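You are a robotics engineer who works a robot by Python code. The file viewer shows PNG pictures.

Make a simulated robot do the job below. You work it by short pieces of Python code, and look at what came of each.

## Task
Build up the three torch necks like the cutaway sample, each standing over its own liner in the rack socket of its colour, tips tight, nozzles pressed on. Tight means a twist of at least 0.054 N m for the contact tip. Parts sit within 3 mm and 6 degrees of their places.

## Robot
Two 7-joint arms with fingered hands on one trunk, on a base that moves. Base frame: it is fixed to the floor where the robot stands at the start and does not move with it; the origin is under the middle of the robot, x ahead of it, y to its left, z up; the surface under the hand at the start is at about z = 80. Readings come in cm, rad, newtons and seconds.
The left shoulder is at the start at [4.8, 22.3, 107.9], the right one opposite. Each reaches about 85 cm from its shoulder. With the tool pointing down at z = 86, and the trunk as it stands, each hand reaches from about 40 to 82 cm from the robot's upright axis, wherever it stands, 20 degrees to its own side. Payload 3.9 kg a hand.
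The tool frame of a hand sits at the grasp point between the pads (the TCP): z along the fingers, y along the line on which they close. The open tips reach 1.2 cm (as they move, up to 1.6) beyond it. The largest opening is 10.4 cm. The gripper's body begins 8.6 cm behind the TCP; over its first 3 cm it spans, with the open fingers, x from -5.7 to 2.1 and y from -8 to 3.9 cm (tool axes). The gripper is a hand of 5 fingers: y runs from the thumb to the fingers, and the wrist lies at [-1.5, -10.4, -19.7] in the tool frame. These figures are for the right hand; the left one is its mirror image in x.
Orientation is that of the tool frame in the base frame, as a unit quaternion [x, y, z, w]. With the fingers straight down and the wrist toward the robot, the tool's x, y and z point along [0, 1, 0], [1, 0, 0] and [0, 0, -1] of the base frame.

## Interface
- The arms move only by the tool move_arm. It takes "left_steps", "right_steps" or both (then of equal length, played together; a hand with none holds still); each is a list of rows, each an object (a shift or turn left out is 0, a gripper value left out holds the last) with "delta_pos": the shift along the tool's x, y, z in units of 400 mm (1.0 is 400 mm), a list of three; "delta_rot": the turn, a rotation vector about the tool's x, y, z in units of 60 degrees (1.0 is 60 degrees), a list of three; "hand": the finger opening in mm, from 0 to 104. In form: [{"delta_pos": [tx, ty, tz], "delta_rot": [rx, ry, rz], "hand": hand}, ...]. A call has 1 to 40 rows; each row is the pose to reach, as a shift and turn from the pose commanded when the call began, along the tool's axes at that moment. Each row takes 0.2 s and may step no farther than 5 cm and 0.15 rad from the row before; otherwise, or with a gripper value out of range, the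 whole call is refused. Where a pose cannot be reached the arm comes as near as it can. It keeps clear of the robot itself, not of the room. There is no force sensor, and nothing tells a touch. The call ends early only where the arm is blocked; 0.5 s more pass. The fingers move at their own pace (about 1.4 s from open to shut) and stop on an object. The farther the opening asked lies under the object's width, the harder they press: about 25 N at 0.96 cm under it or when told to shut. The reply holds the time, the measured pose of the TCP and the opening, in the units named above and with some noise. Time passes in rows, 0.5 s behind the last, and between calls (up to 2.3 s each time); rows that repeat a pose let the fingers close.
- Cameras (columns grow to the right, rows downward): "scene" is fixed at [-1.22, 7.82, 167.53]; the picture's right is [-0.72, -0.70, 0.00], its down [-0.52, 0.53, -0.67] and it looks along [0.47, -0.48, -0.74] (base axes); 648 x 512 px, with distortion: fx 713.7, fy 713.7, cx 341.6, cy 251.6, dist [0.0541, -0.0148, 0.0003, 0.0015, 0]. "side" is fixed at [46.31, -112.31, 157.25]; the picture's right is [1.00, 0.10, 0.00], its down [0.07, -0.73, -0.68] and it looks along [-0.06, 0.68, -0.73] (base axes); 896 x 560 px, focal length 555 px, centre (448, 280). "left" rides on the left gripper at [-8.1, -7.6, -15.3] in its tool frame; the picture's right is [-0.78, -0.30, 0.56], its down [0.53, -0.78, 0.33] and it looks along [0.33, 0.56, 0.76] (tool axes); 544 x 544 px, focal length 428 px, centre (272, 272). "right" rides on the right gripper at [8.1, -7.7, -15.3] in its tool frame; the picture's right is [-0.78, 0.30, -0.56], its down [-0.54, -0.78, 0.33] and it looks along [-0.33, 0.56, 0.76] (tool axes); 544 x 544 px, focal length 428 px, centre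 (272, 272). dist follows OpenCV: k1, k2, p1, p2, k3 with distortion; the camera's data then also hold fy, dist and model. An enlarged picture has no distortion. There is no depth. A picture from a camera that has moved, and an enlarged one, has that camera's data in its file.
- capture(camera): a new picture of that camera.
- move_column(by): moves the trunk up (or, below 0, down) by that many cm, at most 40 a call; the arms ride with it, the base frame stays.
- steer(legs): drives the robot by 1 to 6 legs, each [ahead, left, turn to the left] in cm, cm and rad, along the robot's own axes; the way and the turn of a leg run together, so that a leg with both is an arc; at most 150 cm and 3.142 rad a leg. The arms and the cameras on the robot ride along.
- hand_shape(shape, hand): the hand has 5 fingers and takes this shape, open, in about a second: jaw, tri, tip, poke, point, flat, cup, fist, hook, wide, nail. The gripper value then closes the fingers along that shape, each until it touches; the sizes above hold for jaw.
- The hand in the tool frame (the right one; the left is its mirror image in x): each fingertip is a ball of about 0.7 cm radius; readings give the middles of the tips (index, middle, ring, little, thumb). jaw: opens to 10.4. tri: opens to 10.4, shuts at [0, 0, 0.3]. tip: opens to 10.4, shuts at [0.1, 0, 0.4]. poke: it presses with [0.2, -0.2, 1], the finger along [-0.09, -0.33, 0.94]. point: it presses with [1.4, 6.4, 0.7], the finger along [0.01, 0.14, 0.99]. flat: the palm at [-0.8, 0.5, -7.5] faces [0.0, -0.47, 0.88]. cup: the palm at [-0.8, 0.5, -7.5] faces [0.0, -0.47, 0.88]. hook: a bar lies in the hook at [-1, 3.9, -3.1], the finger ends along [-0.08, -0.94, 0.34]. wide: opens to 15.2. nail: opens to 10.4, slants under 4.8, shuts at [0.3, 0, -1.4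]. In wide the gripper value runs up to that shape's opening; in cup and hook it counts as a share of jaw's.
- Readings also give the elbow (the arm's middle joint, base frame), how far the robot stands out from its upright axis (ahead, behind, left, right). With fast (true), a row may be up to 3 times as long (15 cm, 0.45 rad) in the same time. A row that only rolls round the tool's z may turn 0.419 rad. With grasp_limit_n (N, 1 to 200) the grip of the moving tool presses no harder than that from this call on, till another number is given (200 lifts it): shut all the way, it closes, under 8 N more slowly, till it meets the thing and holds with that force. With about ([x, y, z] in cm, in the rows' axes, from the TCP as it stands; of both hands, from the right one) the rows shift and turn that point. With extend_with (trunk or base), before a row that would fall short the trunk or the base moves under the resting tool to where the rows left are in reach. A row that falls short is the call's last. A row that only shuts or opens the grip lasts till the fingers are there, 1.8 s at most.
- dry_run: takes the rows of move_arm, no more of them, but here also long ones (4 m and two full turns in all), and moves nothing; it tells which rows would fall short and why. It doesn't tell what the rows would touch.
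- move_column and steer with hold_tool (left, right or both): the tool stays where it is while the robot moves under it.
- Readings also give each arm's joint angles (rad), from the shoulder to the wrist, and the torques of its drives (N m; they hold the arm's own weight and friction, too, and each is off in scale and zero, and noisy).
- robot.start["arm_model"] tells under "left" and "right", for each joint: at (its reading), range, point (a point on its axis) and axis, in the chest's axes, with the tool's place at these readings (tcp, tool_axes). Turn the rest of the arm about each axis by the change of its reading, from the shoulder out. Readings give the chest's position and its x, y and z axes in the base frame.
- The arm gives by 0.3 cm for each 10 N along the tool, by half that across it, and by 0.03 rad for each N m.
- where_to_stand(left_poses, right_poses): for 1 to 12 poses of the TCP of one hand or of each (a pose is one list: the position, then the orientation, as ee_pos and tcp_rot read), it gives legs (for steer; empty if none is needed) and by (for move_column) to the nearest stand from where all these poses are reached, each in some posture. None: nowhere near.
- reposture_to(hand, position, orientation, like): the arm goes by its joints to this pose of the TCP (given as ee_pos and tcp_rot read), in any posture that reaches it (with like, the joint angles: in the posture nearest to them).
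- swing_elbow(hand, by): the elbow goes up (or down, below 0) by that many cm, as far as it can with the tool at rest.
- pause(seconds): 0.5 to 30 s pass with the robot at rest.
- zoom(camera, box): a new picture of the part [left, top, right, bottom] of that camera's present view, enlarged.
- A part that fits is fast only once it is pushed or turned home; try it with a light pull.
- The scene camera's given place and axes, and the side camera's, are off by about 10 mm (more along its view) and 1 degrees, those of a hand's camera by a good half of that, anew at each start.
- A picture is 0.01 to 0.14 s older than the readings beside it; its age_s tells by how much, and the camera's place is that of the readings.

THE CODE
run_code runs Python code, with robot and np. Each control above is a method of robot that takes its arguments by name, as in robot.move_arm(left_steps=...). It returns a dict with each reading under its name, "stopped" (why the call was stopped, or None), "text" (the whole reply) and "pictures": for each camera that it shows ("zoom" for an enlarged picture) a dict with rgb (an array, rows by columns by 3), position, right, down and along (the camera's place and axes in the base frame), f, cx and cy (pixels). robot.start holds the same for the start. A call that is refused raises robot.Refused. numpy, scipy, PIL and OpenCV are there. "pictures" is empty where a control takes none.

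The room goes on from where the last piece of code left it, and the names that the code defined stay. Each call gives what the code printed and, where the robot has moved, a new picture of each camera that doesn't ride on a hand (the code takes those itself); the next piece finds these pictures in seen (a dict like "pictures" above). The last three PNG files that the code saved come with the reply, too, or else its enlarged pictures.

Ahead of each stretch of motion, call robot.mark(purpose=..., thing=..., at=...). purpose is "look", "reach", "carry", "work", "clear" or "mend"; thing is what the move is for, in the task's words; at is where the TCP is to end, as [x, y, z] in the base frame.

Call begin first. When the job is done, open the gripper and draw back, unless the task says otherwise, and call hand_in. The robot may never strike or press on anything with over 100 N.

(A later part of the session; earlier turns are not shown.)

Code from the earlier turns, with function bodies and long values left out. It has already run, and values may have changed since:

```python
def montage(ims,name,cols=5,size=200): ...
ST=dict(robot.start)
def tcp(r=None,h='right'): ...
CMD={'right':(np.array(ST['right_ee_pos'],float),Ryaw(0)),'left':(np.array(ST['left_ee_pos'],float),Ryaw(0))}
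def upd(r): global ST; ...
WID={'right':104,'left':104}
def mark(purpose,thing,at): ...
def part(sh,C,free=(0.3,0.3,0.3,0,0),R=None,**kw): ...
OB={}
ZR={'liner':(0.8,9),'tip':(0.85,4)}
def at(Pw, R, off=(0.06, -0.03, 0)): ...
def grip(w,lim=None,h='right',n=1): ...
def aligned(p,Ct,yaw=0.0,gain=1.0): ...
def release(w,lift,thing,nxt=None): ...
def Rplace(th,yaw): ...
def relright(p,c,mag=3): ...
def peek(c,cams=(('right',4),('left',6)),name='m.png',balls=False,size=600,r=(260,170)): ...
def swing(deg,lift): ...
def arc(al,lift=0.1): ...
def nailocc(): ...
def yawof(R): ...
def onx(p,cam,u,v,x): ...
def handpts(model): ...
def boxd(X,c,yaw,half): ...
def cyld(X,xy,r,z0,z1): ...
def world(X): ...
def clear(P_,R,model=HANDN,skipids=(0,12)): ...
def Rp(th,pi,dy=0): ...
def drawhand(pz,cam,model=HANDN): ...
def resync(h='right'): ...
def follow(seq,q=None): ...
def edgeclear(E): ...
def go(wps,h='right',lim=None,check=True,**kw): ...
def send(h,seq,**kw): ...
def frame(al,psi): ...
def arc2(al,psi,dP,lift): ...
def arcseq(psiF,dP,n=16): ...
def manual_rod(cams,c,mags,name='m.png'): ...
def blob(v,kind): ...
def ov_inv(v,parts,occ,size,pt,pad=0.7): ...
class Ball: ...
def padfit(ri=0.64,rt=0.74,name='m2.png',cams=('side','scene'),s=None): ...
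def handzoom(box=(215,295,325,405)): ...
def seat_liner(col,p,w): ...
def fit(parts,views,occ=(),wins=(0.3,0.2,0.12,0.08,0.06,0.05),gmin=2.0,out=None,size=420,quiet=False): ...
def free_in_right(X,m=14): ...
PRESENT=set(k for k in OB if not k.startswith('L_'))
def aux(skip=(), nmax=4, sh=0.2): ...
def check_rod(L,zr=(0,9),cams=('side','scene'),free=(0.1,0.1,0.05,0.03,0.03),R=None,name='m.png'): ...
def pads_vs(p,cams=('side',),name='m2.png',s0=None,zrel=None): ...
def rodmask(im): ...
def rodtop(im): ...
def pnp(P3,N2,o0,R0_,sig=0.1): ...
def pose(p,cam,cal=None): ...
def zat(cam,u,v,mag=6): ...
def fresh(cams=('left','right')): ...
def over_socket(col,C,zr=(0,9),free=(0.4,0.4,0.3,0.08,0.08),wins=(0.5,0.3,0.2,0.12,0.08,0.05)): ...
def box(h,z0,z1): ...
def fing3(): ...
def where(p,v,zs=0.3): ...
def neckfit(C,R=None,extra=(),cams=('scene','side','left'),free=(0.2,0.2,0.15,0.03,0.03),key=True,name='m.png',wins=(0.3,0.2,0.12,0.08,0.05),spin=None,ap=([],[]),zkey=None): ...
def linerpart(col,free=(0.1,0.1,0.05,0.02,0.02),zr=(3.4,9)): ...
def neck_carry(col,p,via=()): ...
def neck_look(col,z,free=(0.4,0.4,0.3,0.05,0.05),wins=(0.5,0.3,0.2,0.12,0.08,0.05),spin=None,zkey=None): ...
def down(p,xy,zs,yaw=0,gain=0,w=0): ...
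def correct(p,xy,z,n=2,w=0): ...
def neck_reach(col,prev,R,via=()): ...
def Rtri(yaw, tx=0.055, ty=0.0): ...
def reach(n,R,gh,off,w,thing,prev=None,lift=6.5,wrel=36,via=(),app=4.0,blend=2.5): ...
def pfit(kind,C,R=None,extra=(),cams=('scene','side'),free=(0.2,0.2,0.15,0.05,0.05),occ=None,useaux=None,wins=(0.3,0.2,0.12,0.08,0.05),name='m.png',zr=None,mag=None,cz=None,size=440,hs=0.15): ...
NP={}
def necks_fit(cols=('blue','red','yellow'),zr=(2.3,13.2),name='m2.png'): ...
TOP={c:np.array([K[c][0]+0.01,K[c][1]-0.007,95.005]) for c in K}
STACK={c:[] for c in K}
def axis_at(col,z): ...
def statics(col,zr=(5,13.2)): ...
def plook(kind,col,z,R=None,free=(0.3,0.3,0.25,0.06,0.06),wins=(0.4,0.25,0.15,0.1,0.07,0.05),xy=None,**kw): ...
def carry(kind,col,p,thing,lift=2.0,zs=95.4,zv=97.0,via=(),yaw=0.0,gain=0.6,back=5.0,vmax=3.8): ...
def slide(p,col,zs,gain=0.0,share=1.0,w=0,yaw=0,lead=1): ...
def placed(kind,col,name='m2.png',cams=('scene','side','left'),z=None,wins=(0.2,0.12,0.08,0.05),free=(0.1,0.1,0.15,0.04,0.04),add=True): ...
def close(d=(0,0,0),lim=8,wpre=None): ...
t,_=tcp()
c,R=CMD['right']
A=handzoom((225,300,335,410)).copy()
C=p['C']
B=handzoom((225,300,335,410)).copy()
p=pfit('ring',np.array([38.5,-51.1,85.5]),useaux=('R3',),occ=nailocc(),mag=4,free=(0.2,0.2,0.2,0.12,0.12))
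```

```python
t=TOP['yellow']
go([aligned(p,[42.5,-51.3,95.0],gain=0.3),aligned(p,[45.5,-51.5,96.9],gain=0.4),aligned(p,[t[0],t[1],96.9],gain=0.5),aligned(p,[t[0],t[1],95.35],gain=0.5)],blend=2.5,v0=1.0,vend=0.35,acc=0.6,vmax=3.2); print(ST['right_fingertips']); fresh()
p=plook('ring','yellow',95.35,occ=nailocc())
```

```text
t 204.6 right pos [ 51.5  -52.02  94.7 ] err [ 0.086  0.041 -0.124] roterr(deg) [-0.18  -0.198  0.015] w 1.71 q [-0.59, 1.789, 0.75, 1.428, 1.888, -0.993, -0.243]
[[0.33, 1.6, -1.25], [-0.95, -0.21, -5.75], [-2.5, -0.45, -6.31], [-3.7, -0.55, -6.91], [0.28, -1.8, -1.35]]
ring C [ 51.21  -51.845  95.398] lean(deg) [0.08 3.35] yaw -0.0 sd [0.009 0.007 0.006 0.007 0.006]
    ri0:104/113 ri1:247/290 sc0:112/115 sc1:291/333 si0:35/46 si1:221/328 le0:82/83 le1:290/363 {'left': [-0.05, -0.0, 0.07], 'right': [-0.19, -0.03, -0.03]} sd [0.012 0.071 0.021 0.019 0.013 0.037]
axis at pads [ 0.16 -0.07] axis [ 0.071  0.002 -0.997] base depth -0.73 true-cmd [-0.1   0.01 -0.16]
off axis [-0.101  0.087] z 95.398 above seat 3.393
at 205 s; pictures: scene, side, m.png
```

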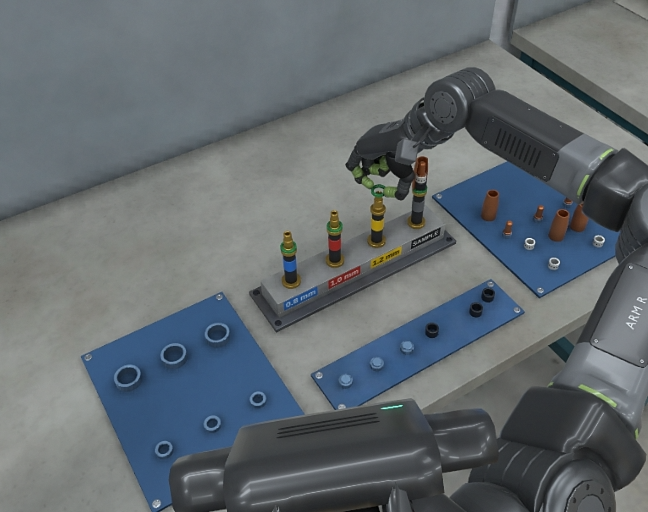

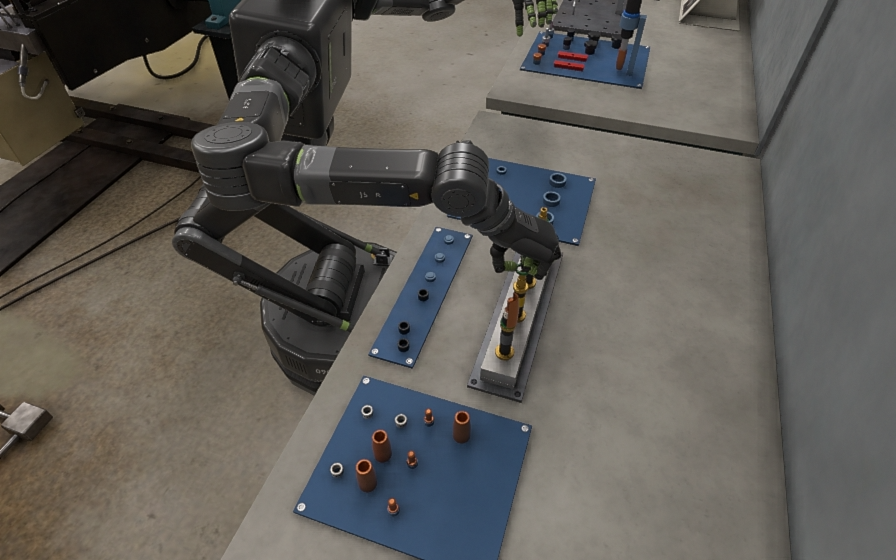

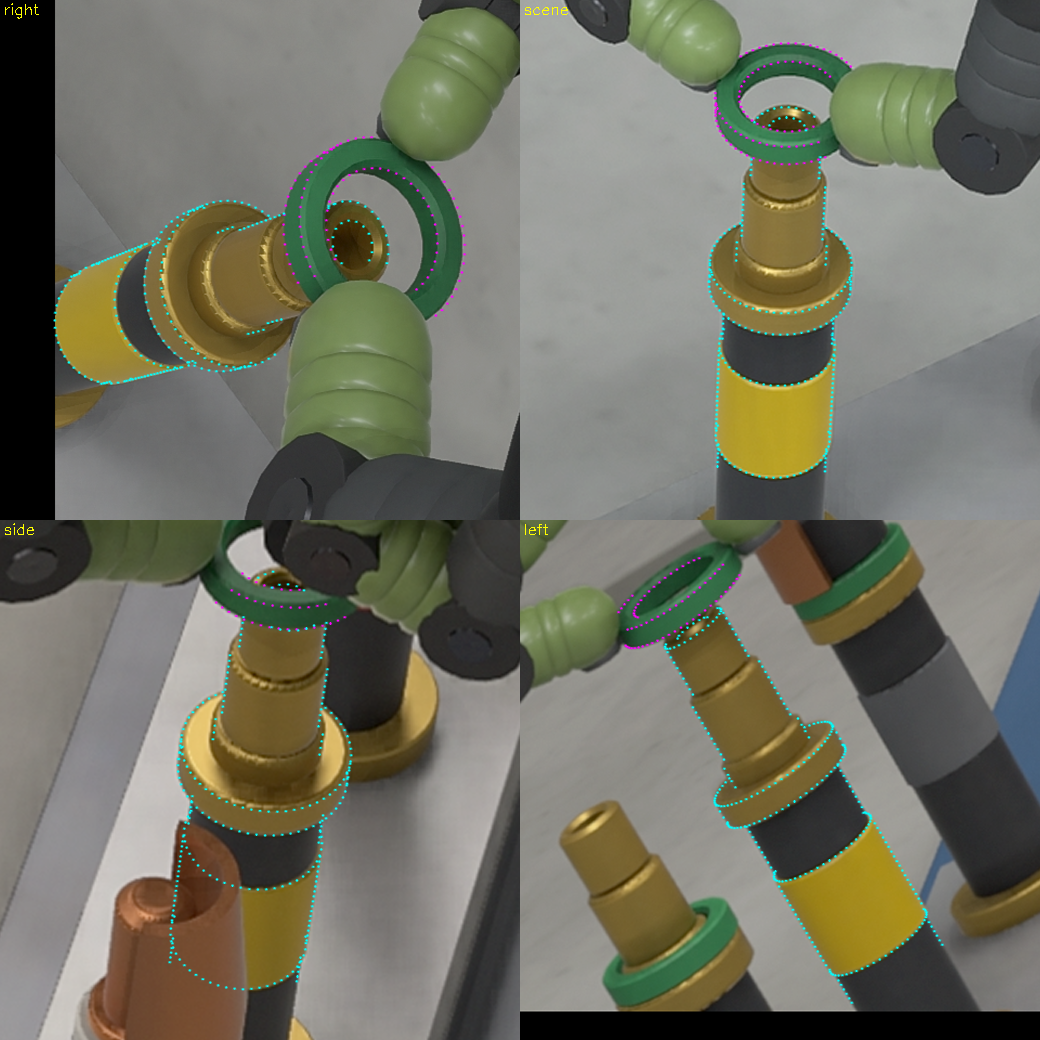

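```python
slide(p,'yellow',[95.3,95.0,94.5,94.05,93.65,93.2],share=0.9)
p=plook('ring','yellow',93.2,occ=nailocc(),wins=(0.3,0.2,0.15,0.1,0.07,0.05),name='m2.png')
if p['C'][2]<94.3:
    release(38,4,'green ring'); fresh(); print(ST['right_fingertips'])
    p=plook('ring','yellow',92.0,occ=nailocc(),wins=(0.2,0.15,0.1,0.07,0.05))
```

```text
t 206.3 right pos [ 51.37 -52.05  92.51] err [-0.13   0.079 -0.117] roterr(deg) [-0.18  -0.198  0.015] w 1.72 q [-0.625, 1.78, 0.73, 1.436, 1.89, -0.937, -0.255]
ring C [ 51.276 -51.962  93.165] lean(deg) [1.44 4.08] yaw -0.1 sd [0.01  0.008 0.006 0.008 0.007]
    ri0:70/87 ri1:239/286 sc0:85/91 sc1:297/337 si0:44/52 si1:176/254 le0:77/82 le1:276/352 {'left': [-0.05, -0.01, 0.06], 'right': [-0.05, -0.04, -0.05]} sd [0.013 0.077 0.024 0.022 0.015 0.038]
axis at pads [ 0.07 -0.05] axis [ 0.078  0.028 -0.997] base depth -0.7 true-cmd [-0.18  0.04 -0.16]
off axis [-0.029 -0.04 ] z 93.165 above seat 1.16
t 207.8 right pos [ 51.41 -52.07  92.53] err [-0.09   0.059 -0.097] roterr(deg) [-0.18  -0.198  0.015] w 3.7 q [-0.627, 1.782, 0.73, 1.433, 1.892, -0.937, -0.257]
[[0.18, 2.64, -1.37], [-0.89, -0.44, -4.73], [-2.52, -0.73, -5.63], [-3.69, -0.73, -6.42], [0.18, -2.71, -1.39]]
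ring C [ 51.295 -51.893  91.967] lean(deg) [0.2  0.53] yaw -0.0 sd [0.005 0.007 0.006 0.006 0.006]
    ri0:125/143 ri1:303/333 sc0:131/146 sc1:297/354 si0:95/122 si1:168/256 le0:115/126 le1:258/339 {'left': [-0.05, -0.01, 0.05], 'right': [-0.05, -0.03, -0.04]} sd [0.013 0.079 0.024 0.018 0.013 0.034]
axis at pads [ 0.21 -0.01] axis [ 0.022 -0.006 -1.   ] base depth 0.52 true-cmd [-0.14  0.03 -0.14]
off axis [-0.008  0.023] z 91.967 above seat -0.038
at 208 s; pictures: scene, side, m2.png, m.png
```

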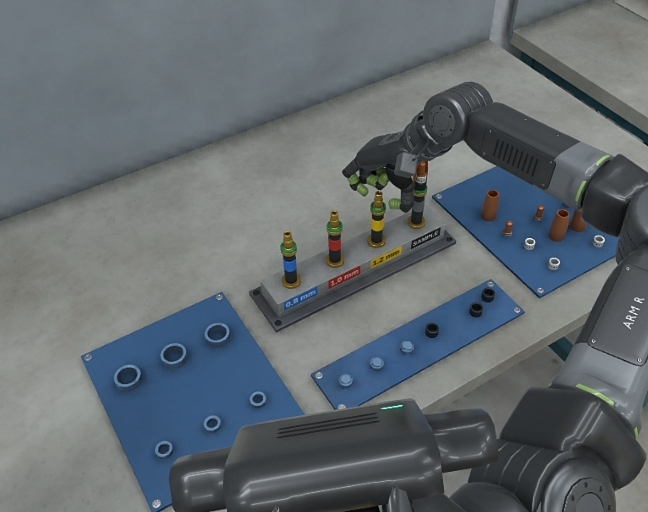

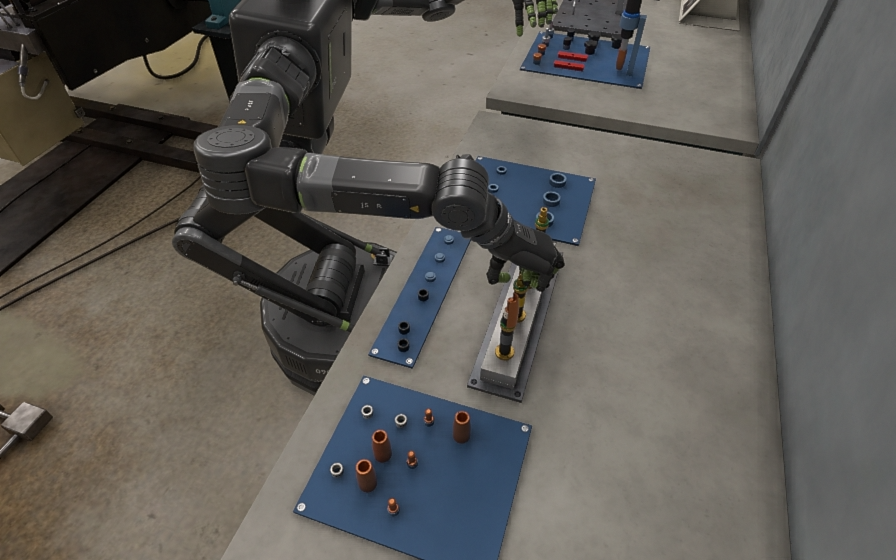

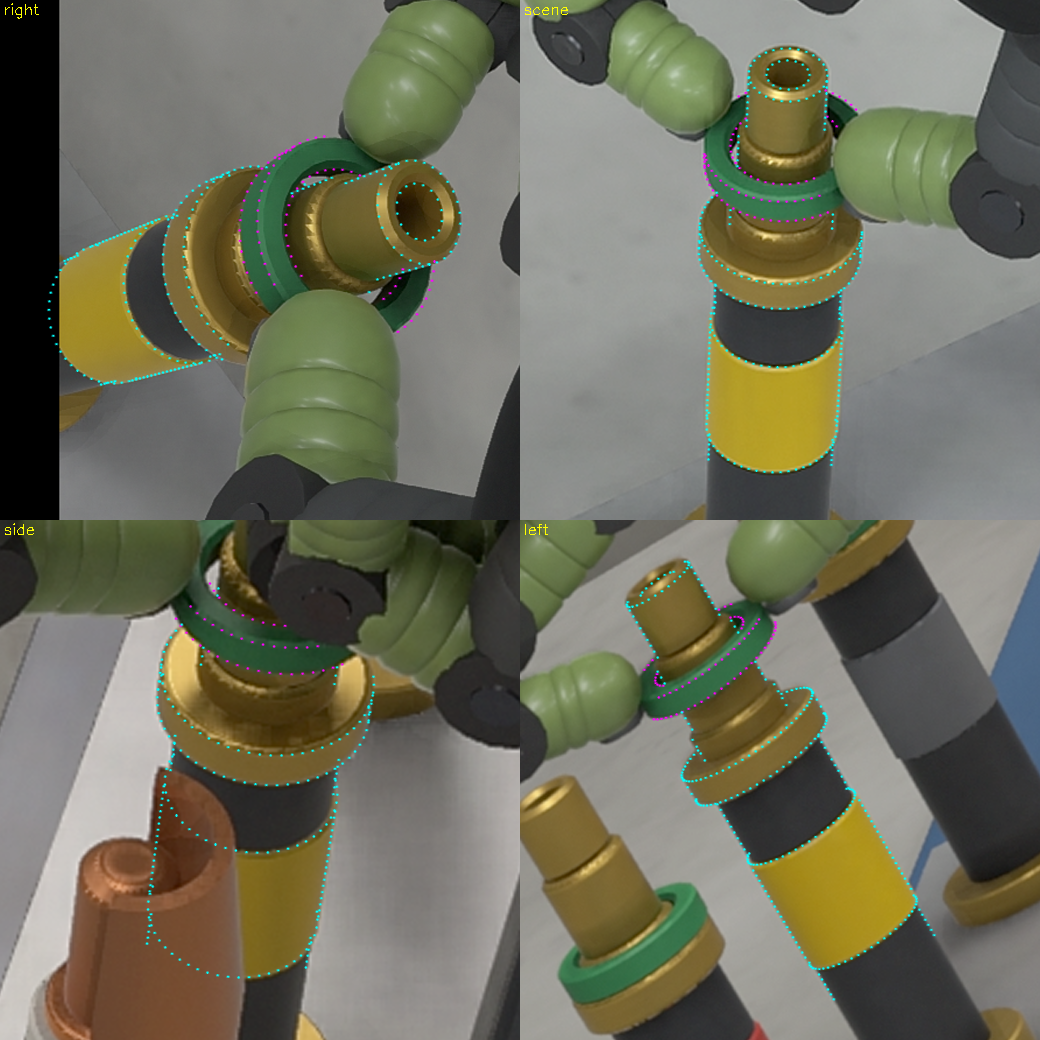

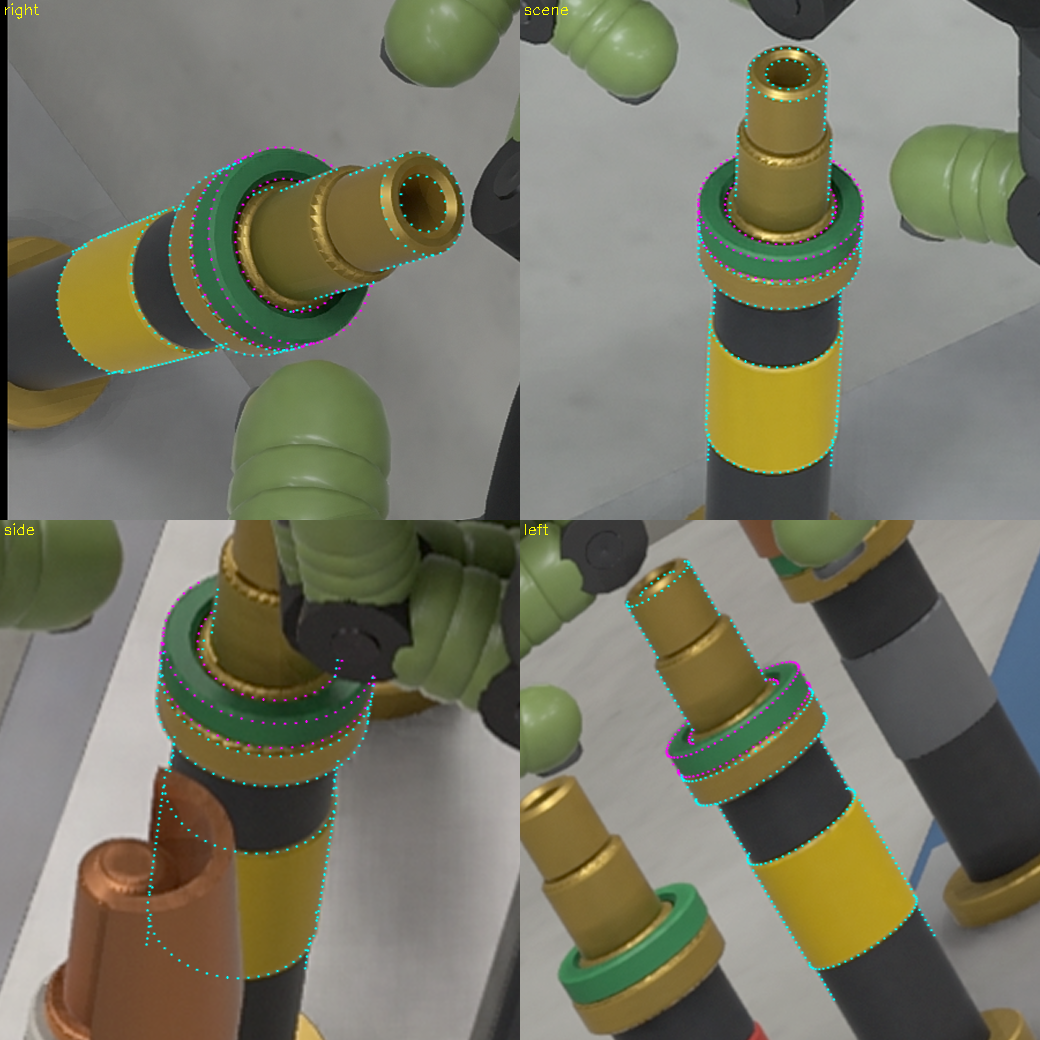

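```python
STACK['yellow'].append(('ring',p['C'].copy()))
RI=Rtri(14); c0,Rn=CMD['right']; c0=c0.copy()
tg=at(OB['I1']+[0,0,0.9],RI,(0,0.05,0.27)); mark('reach','black insulator',tg)
go([(c0+[0,0,4.2],Rn,40),((43.5,-49.8,96.0),Rn,45),(tg+[0,0,5.0],RI,47)],blend=2.5,v0=1.0,vend=0.8,acc=0.8)
upd(robot.hand_shape(shape='tri',hand='right')); WID['right']=104
send('right',[(tg+[0,0,z],RI,w) for z,w in [(4.6,85),(4.0,68),(3.2,52),(2.3,40),(1.4,34),(0.7,33),(0.25,33),(0,33)]]); fresh(); print(ST['right_fingertips'])
p=pfit('ins',OB['I1'],free=(0,0,0),useaux=('I1',))
```

```text
t 210.3 right pos [ 34.3  -46.19  86.96] err [-0.16   0.244  0.032] roterr(deg) [ 0.214 -0.173 -0.258] w 4.59 q [-0.51, 0.986, 0.969, 2.138, 1.398, -1.307, -0.157]
t 213.4 right pos [ 34.3  -46.29  82.06] err [-0.16   0.144  0.132] roterr(deg) [ 0.356  0.01  -0.343] w 3.36 q [-0.524, 0.918, 0.852, 2.11, 1.321, -1.203, -0.225]
[[0.88, 2.4, 0.35], [-0.85, 2.39, 0.49], [-2.51, -0.7, -5.47], [-3.54, -0.81, -6.12], [0.01, -2.51, 0.28]]
    ri0:162/165 sc0:156/166 si0:86/165 ri1:155/164 ri2:33/33 ri3:6/33 {'right': [0.01, 0.06, 0.07]} sd [0.007 0.005 0.008]
axis at pads [-0.23  0.15] axis [ 0.006  0.056 -0.998] base depth 1.38 true-cmd [-0.15  0.2   0.21]
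at 213 s; pictures: scene, side, m.png
```

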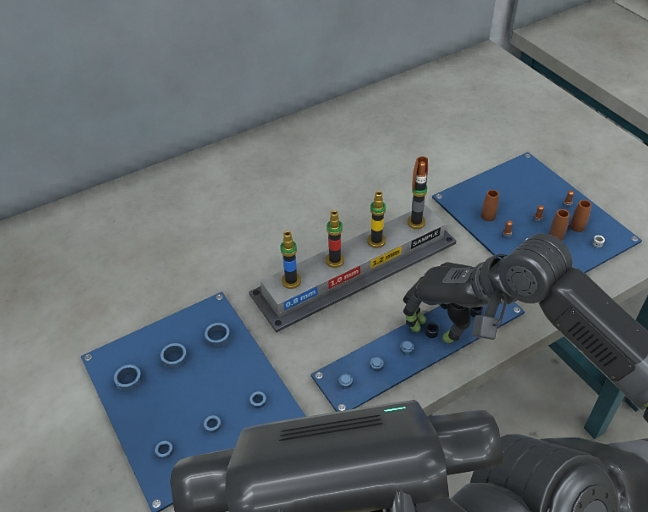

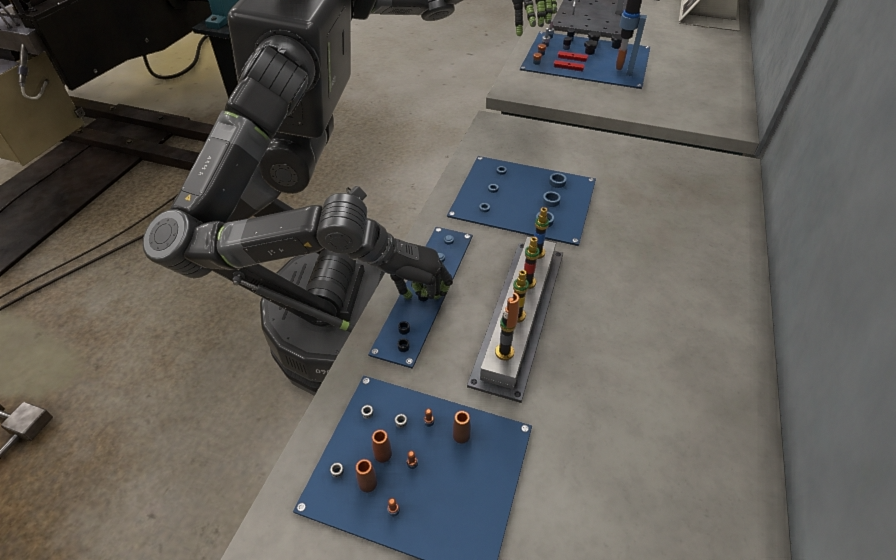

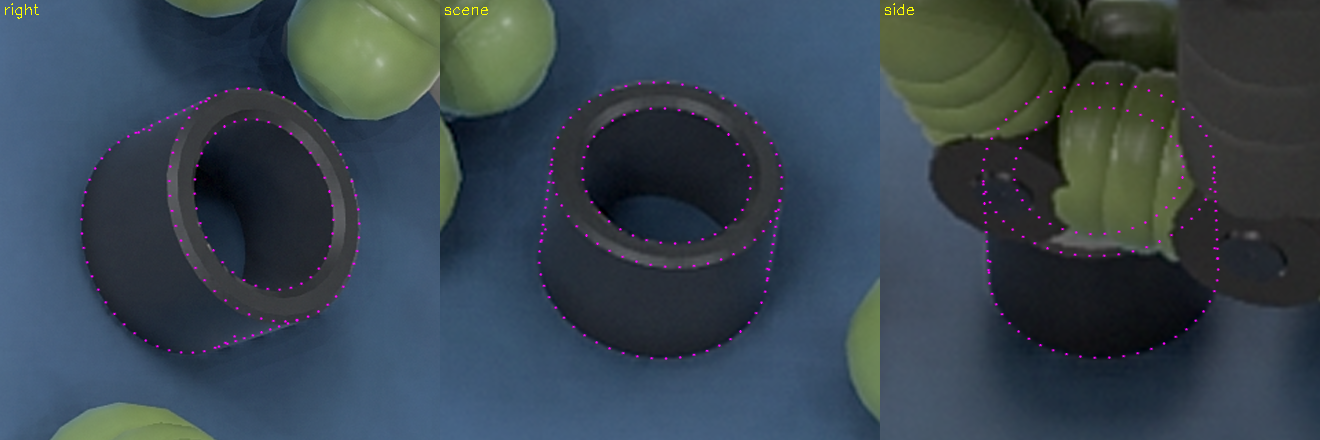

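```python
WK=[k_ for k_ in ST if 'right' in k_ and ('open' in k_ or 'width' in k_)][0]; print(WK)
def grasp(kind,n,p,depth,off=(0,0.05),lim=8,wpre=28,share=0.9,name='m2.png',**kw):
    t,R=tcp(); t=t+p['v']['s']; c_=R.T@(p['C']-t); pad=p['pad']
    d=np.array([pad[0]-off[0],pad[1]-off[1],0])*share; dz=(c_[2]-depth)*share; D=R@d; D[2]=-dz
    if np.linalg.norm(D)<0.1: D*=0
    print('shift',D.round(2)); close(D,lim,wpre)
    q=pfit(kind,OB[n],useaux=(n,),name=name,**kw); q['moved']=np.linalg.norm(q['C']-OB[n]); print('moved',round(q['moved'],2),'w',ST[WK]); return q
p=grasp('ins','I1',p,1.17)
if p['moved']<0.3 and p['R'][2,2]>0.996:
    PRESENT.discard('I1'); carry('ins','blue',p,'black insulator',zs=95.3,zv=96.7); p=plook('ins','blue',95.3,cz=0.2)
```

```text
right_width
shift [ 0.13 -0.18 -0.19]
t 214.7 right pos [ 34.48 -46.53  81.79] err [-0.114  0.089  0.05 ] roterr(deg) [ 0.356  0.01  -0.343] w 1.92 q [-0.52, 0.922, 0.846, 2.101, 1.323, -1.197, -0.23]
[[0.85, 1.59, 0.24], [-0.86, 1.48, 0.28], [-2.48, -0.63, -6.41], [-3.6, -0.73, -6.96], [0.15, -1.29, 0.18]]
ins C [ 34.707 -46.36   80.763] lean(deg) [-1.51 -0.48] yaw -0.0 sd [0.018 0.011 0.009 0.013 0.008]
    ri0:78/79 sc0:80/82 si0:33/81 ri1:153/164 ri2:33/33 {'right': [-0.11, -0.08, 0.02]} sd [0.009 0.006 0.008]
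axis at pads [0.16 0.35] axis [ 0.004  0.029 -1.   ] base depth 1.07 true-cmd [-0.22  0.01  0.07]
moved 0.19 w 1.92
t 218.2 right pos [ 54.69 -36.63  96.38] err [ 0.027 -0.039  0.1  ] roterr(deg) [ 0.057 -0.15  -0.193] w 1.6 q [-0.572, 2.012, 0.686, 1.731, 1.723, -0.785, 0.262]
[[0.95, 1.52, 0.45], [-0.9, 1.45, 0.47], [-2.52, -0.39, -6.58], [-3.67, -0.49, -6.98], [0.16, -1.3, 0.21]]
ins C [ 54.81  -36.445  95.245] lean(deg) [0.13 0.65] yaw -0.0 sd [0.013 0.009 0.005 0.01  0.007]
    ri0:79/85 ri1:185/257 ri2:129/134 sc0:82/83 sc1:243/298 sc2:135/146 si0:72/89 si1:220/297 si2:117/147 le0:54/59 le1:263/337 le2:117/128 {'left': [-0.03, 0.07, 0.09], 'right': [-0.04, 0.01, -0.01]} sd [0.017 0.065 0.023 0.019 0.011 0.036]
axis at pads [0.14 0.18] axis [ 0.01   0.046 -0.999] base depth 1.13 true-cmd [-0.01 -0.03  0.09]
off axis [ 0.058 -0.109] z 95.245 above seat 2.74
at 218 s; pictures: scene, side, m2.png, m.png
```

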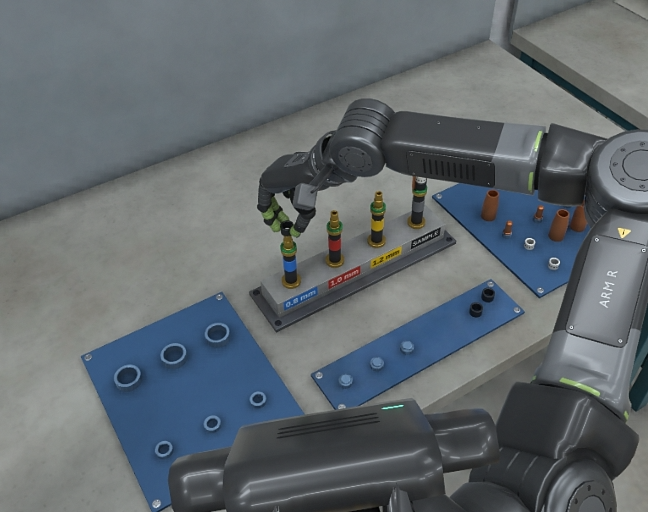

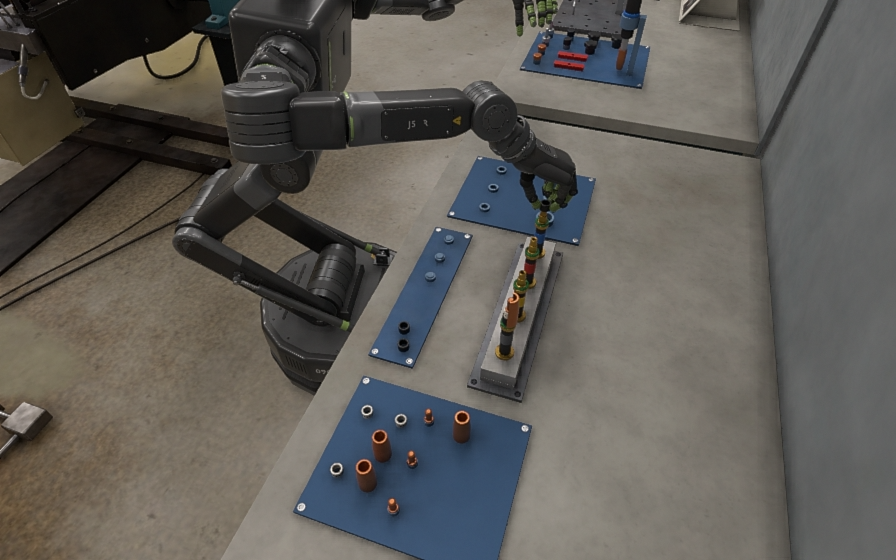

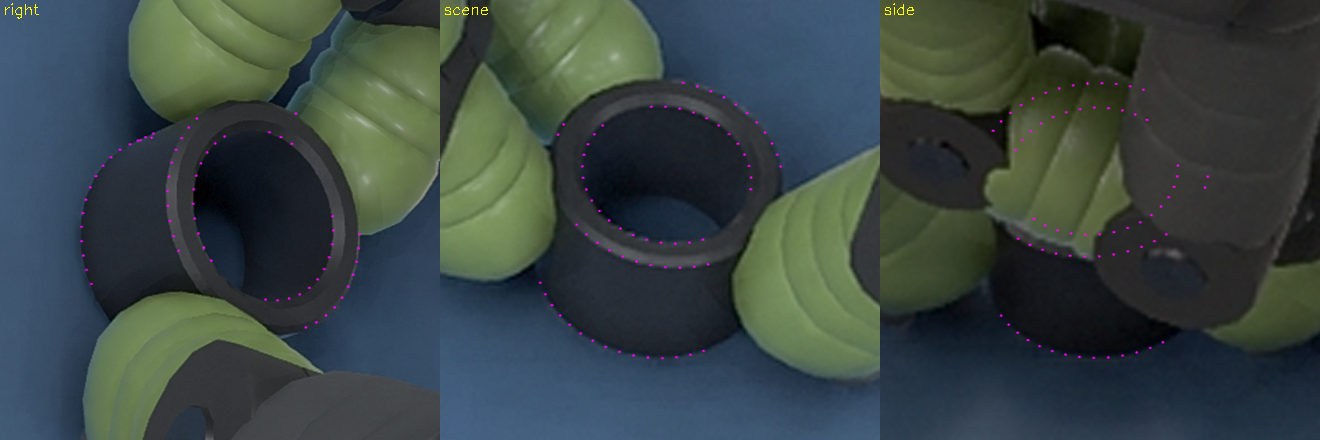

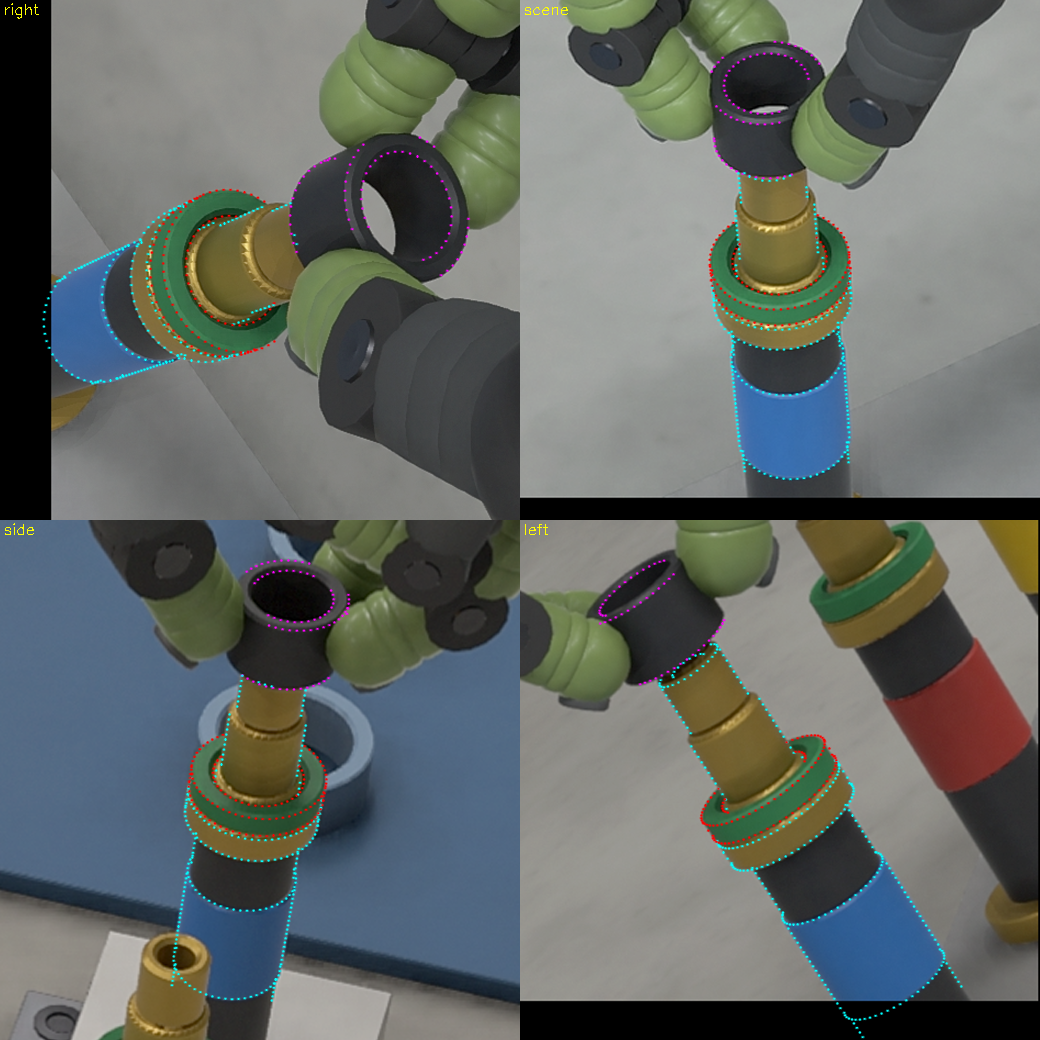

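```python
slide(p,'blue',[95.2,95.0,94.65,94.25,94.0],share=0.9)
p=plook('ins','blue',94.0,cz=0.2,wins=(0.25,0.15,0.1,0.07,0.05))
```

```text
t 219.5 right pos [ 54.49 -36.44  95.01] err [-0.118  0.047 -0.025] roterr(deg) [ 0.057 -0.15  -0.193] w 1.68 q [-0.59, 2.009, 0.672, 1.745, 1.696, -0.754, 0.283]
ins C [ 54.684 -36.301  93.987] lean(deg) [ 3.17 -1.99] yaw 0.1 sd [0.017 0.01  0.007 0.012 0.008]
    ri0:67/81 ri1:228/255 ri2:96/98 sc0:70/78 sc1:231/287 sc2:119/127 si0:50/85 si1:196/303 si2:119/147 le0:37/58 le1:258/279 le2:109/128 {'left': [-0.05, 0.03, 0.08], 'right': [-0.11, -0.14, 0.06]} sd [0.017 0.067 0.025 0.022 0.012 0.039]
axis at pads [0.17 0.38] axis [-0.048  0.086 -0.995] base depth 1.1 true-cmd [-0.22 -0.1   0.04]
off axis [-0.065  0.029] z 93.987 above seat 1.482
at 220 s; pictures: scene, side, m.png
```

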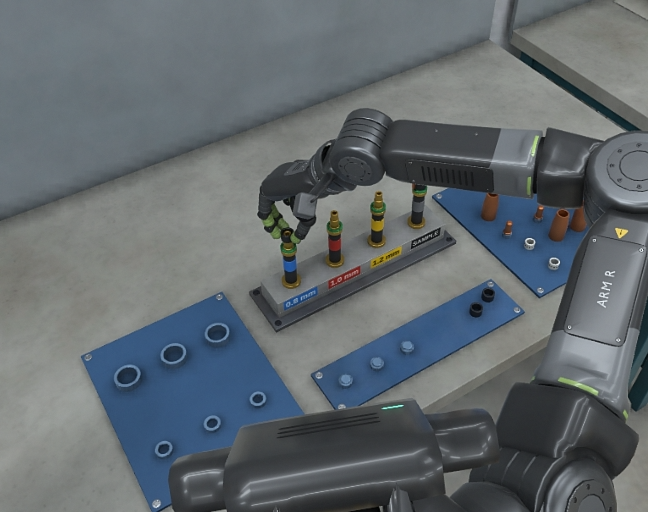

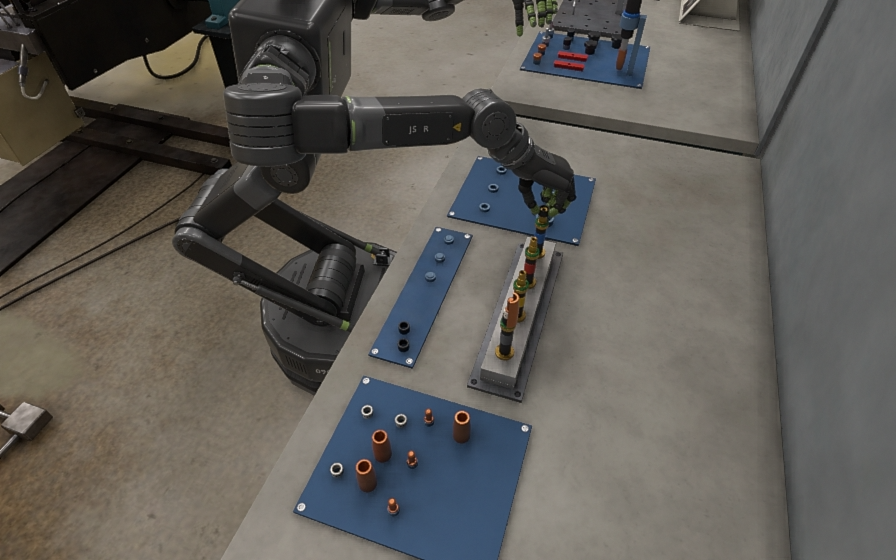

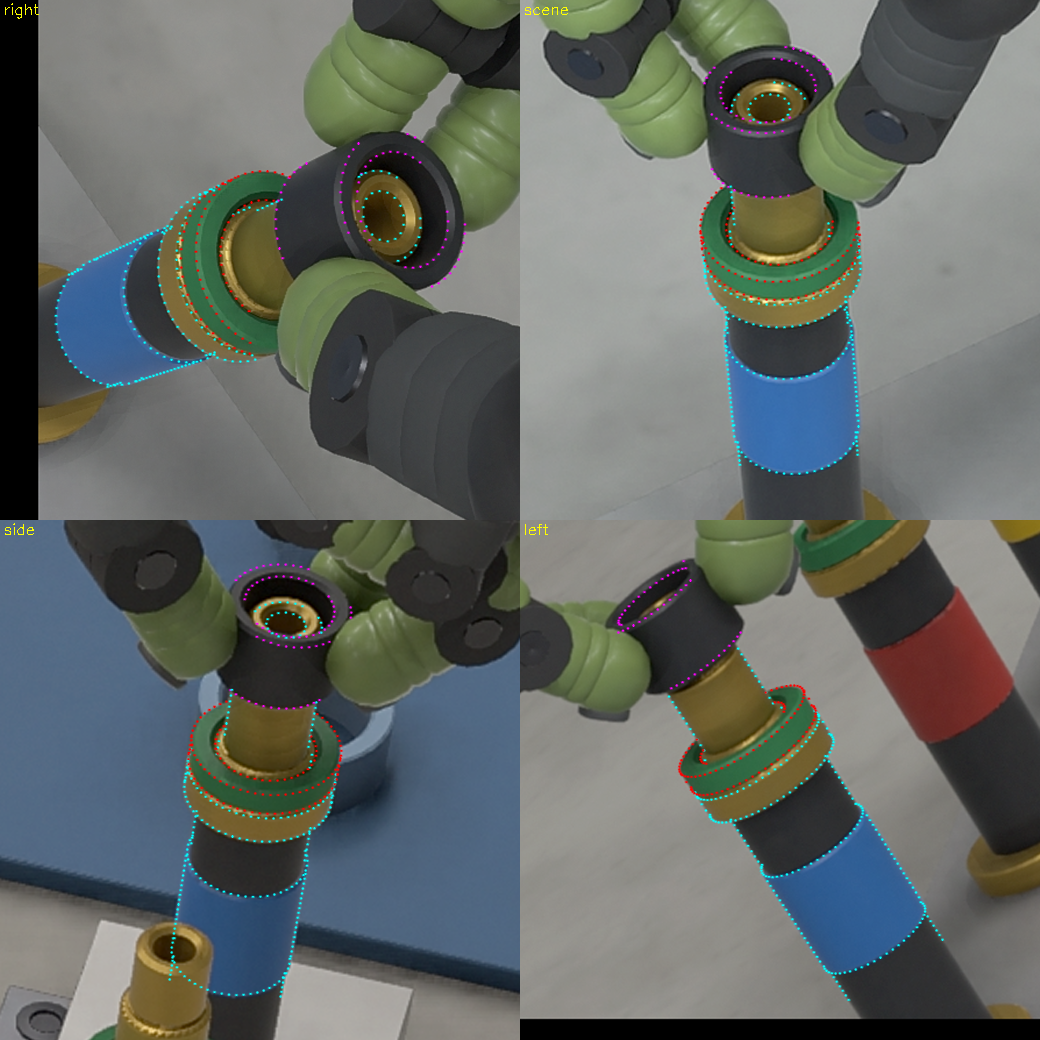

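```python
slide(p,'blue',[93.92,93.8,93.65,93.45],share=0.8)
p=plook('ins','blue',93.55,cz=0.2,wins=(0.3,0.2,0.15,0.1,0.07,0.05))
```

```text
t 220.6 right pos [ 54.65 -36.45  94.61] err [-0.008  0.059  0.112] roterr(deg) [ 0.057 -0.15  -0.193] w 1.68 q [-0.602, 2.011, 0.668, 1.742, 1.693, -0.74, 0.283]
ins C [ 54.848 -36.382  93.437] lean(deg) [0.31 0.09] yaw -0.0 sd [0.018 0.012 0.007 0.015 0.009]
    ri0:39/72 ri1:239/270 ri2:89/92 sc0:61/70 sc1:183/305 sc2:66/114 si0:54/68 si1:168/315 si2:71/135 le0:37/44 le1:254/303 le2:106/128 {'left': [-0.08, 0.07, 0.07], 'right': [-0.07, -0.04, -0.17]} sd [0.018 0.069 0.026 0.021 0.012 0.036]
axis at pads [0.04 0.28] axis [-0.     0.047 -0.999] base depth 1.01 true-cmd [-0.08  0.02 -0.06]
off axis [ 0.1   -0.053] z 93.437 above seat 0.932
at 221 s; pictures: scene, side, m.png
```

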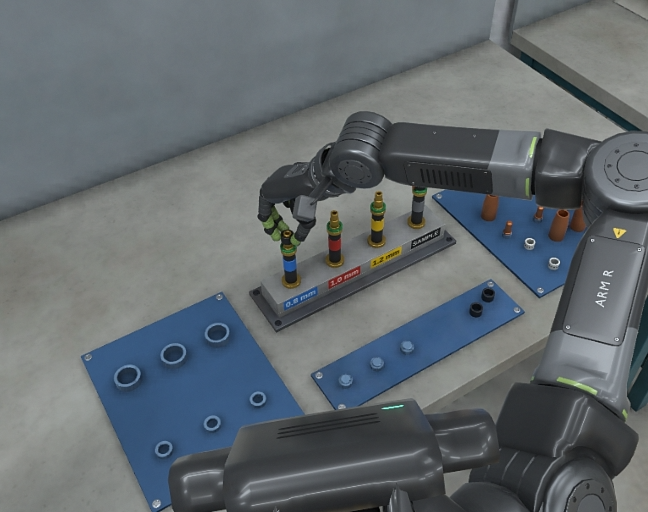

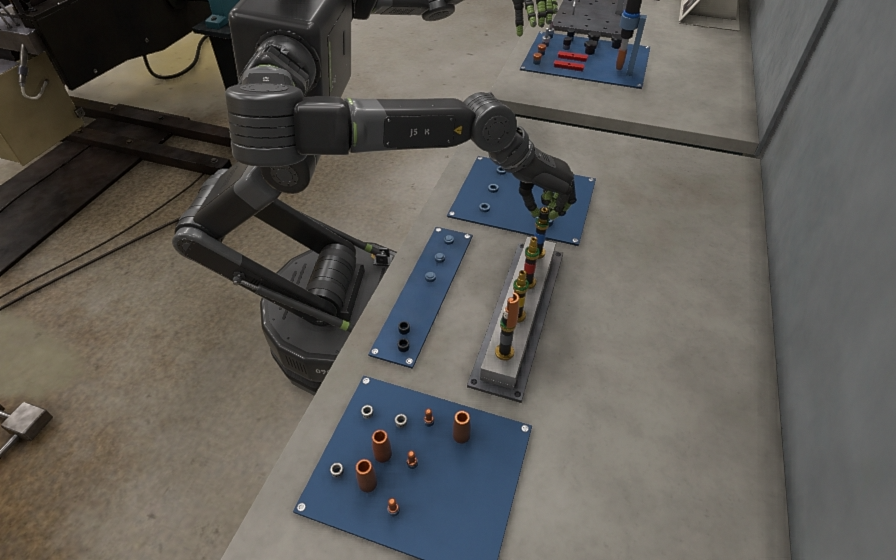

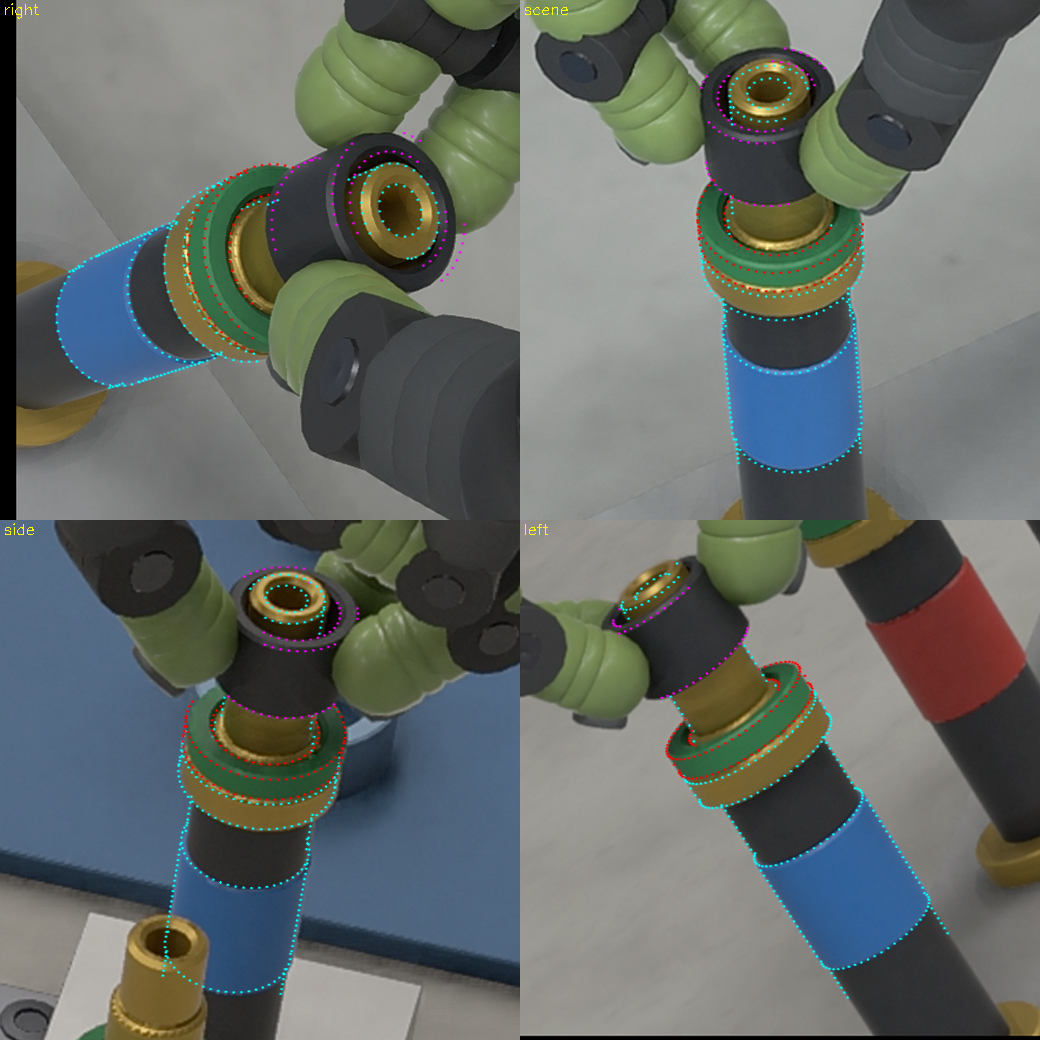

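```python
def statics(col,zr=(5,13.2),fr=0.004):
    C,R=NP[col]; ps=[part('neck',C,(0,0,0,fr,fr),R=R,name='neck',zr=zr)]
    for kind,c_ in STACK[col]:
        q=part(kind,c_,(0,0,0),name='s_'+kind,on=None,rel=R.T@(c_-C))
        if kind in ZR: q['zr']=ZR[kind]
        ps.append(q)
    for q in ps[1:]: q['on']=1
    return ps
slide(p,'blue',[93.2,92.9,92.65,92.5,92.44],share=0.7)
p=plook('ins','blue',92.52,cz=0.7,wins=(0.25,0.15,0.1,0.07,0.05))
```

```text
t 222.1 right pos [ 54.57 -36.45  93.65] err [-0.015  0.017  0.149] roterr(deg) [ 0.057 -0.15  -0.193] w 1.68 q [-0.614, 2.009, 0.658, 1.752, 1.672, -0.717, 0.297]
ins C [ 54.779 -36.321  92.512] lean(deg) [ 0.74 -0.14] yaw 0.0 sd [0.018 0.011 0.007 0.013 0.008]
neck C [ 54.717 -36.283  82.006] lean(deg) [ 0.27 -0.26] yaw 0.0 sd [0. 0.]
    ri0:60/64 ri1:242/267 ri2:44/50 sc0:56/63 sc1:261/296 sc2:49/63 si0:52/61 si1:198/312 si2:49/74 le0:41/44 le1:238/308 le2:32/78 {'left': [-0.03, -0.02, 0.05], 'right': [-0.03, -0.1, 0.03]} sd [0.019 0.072 0.028 0.022 0.013 0.035]
axis at pads [0.16 0.28] axis [-0.006  0.053 -0.999] base depth 1.18 true-cmd [-0.04 -0.08  0.18]
off axis [0.034 0.004] z 92.512 above seat 0.007
at 222 s; pictures: scene, side, m.png
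```

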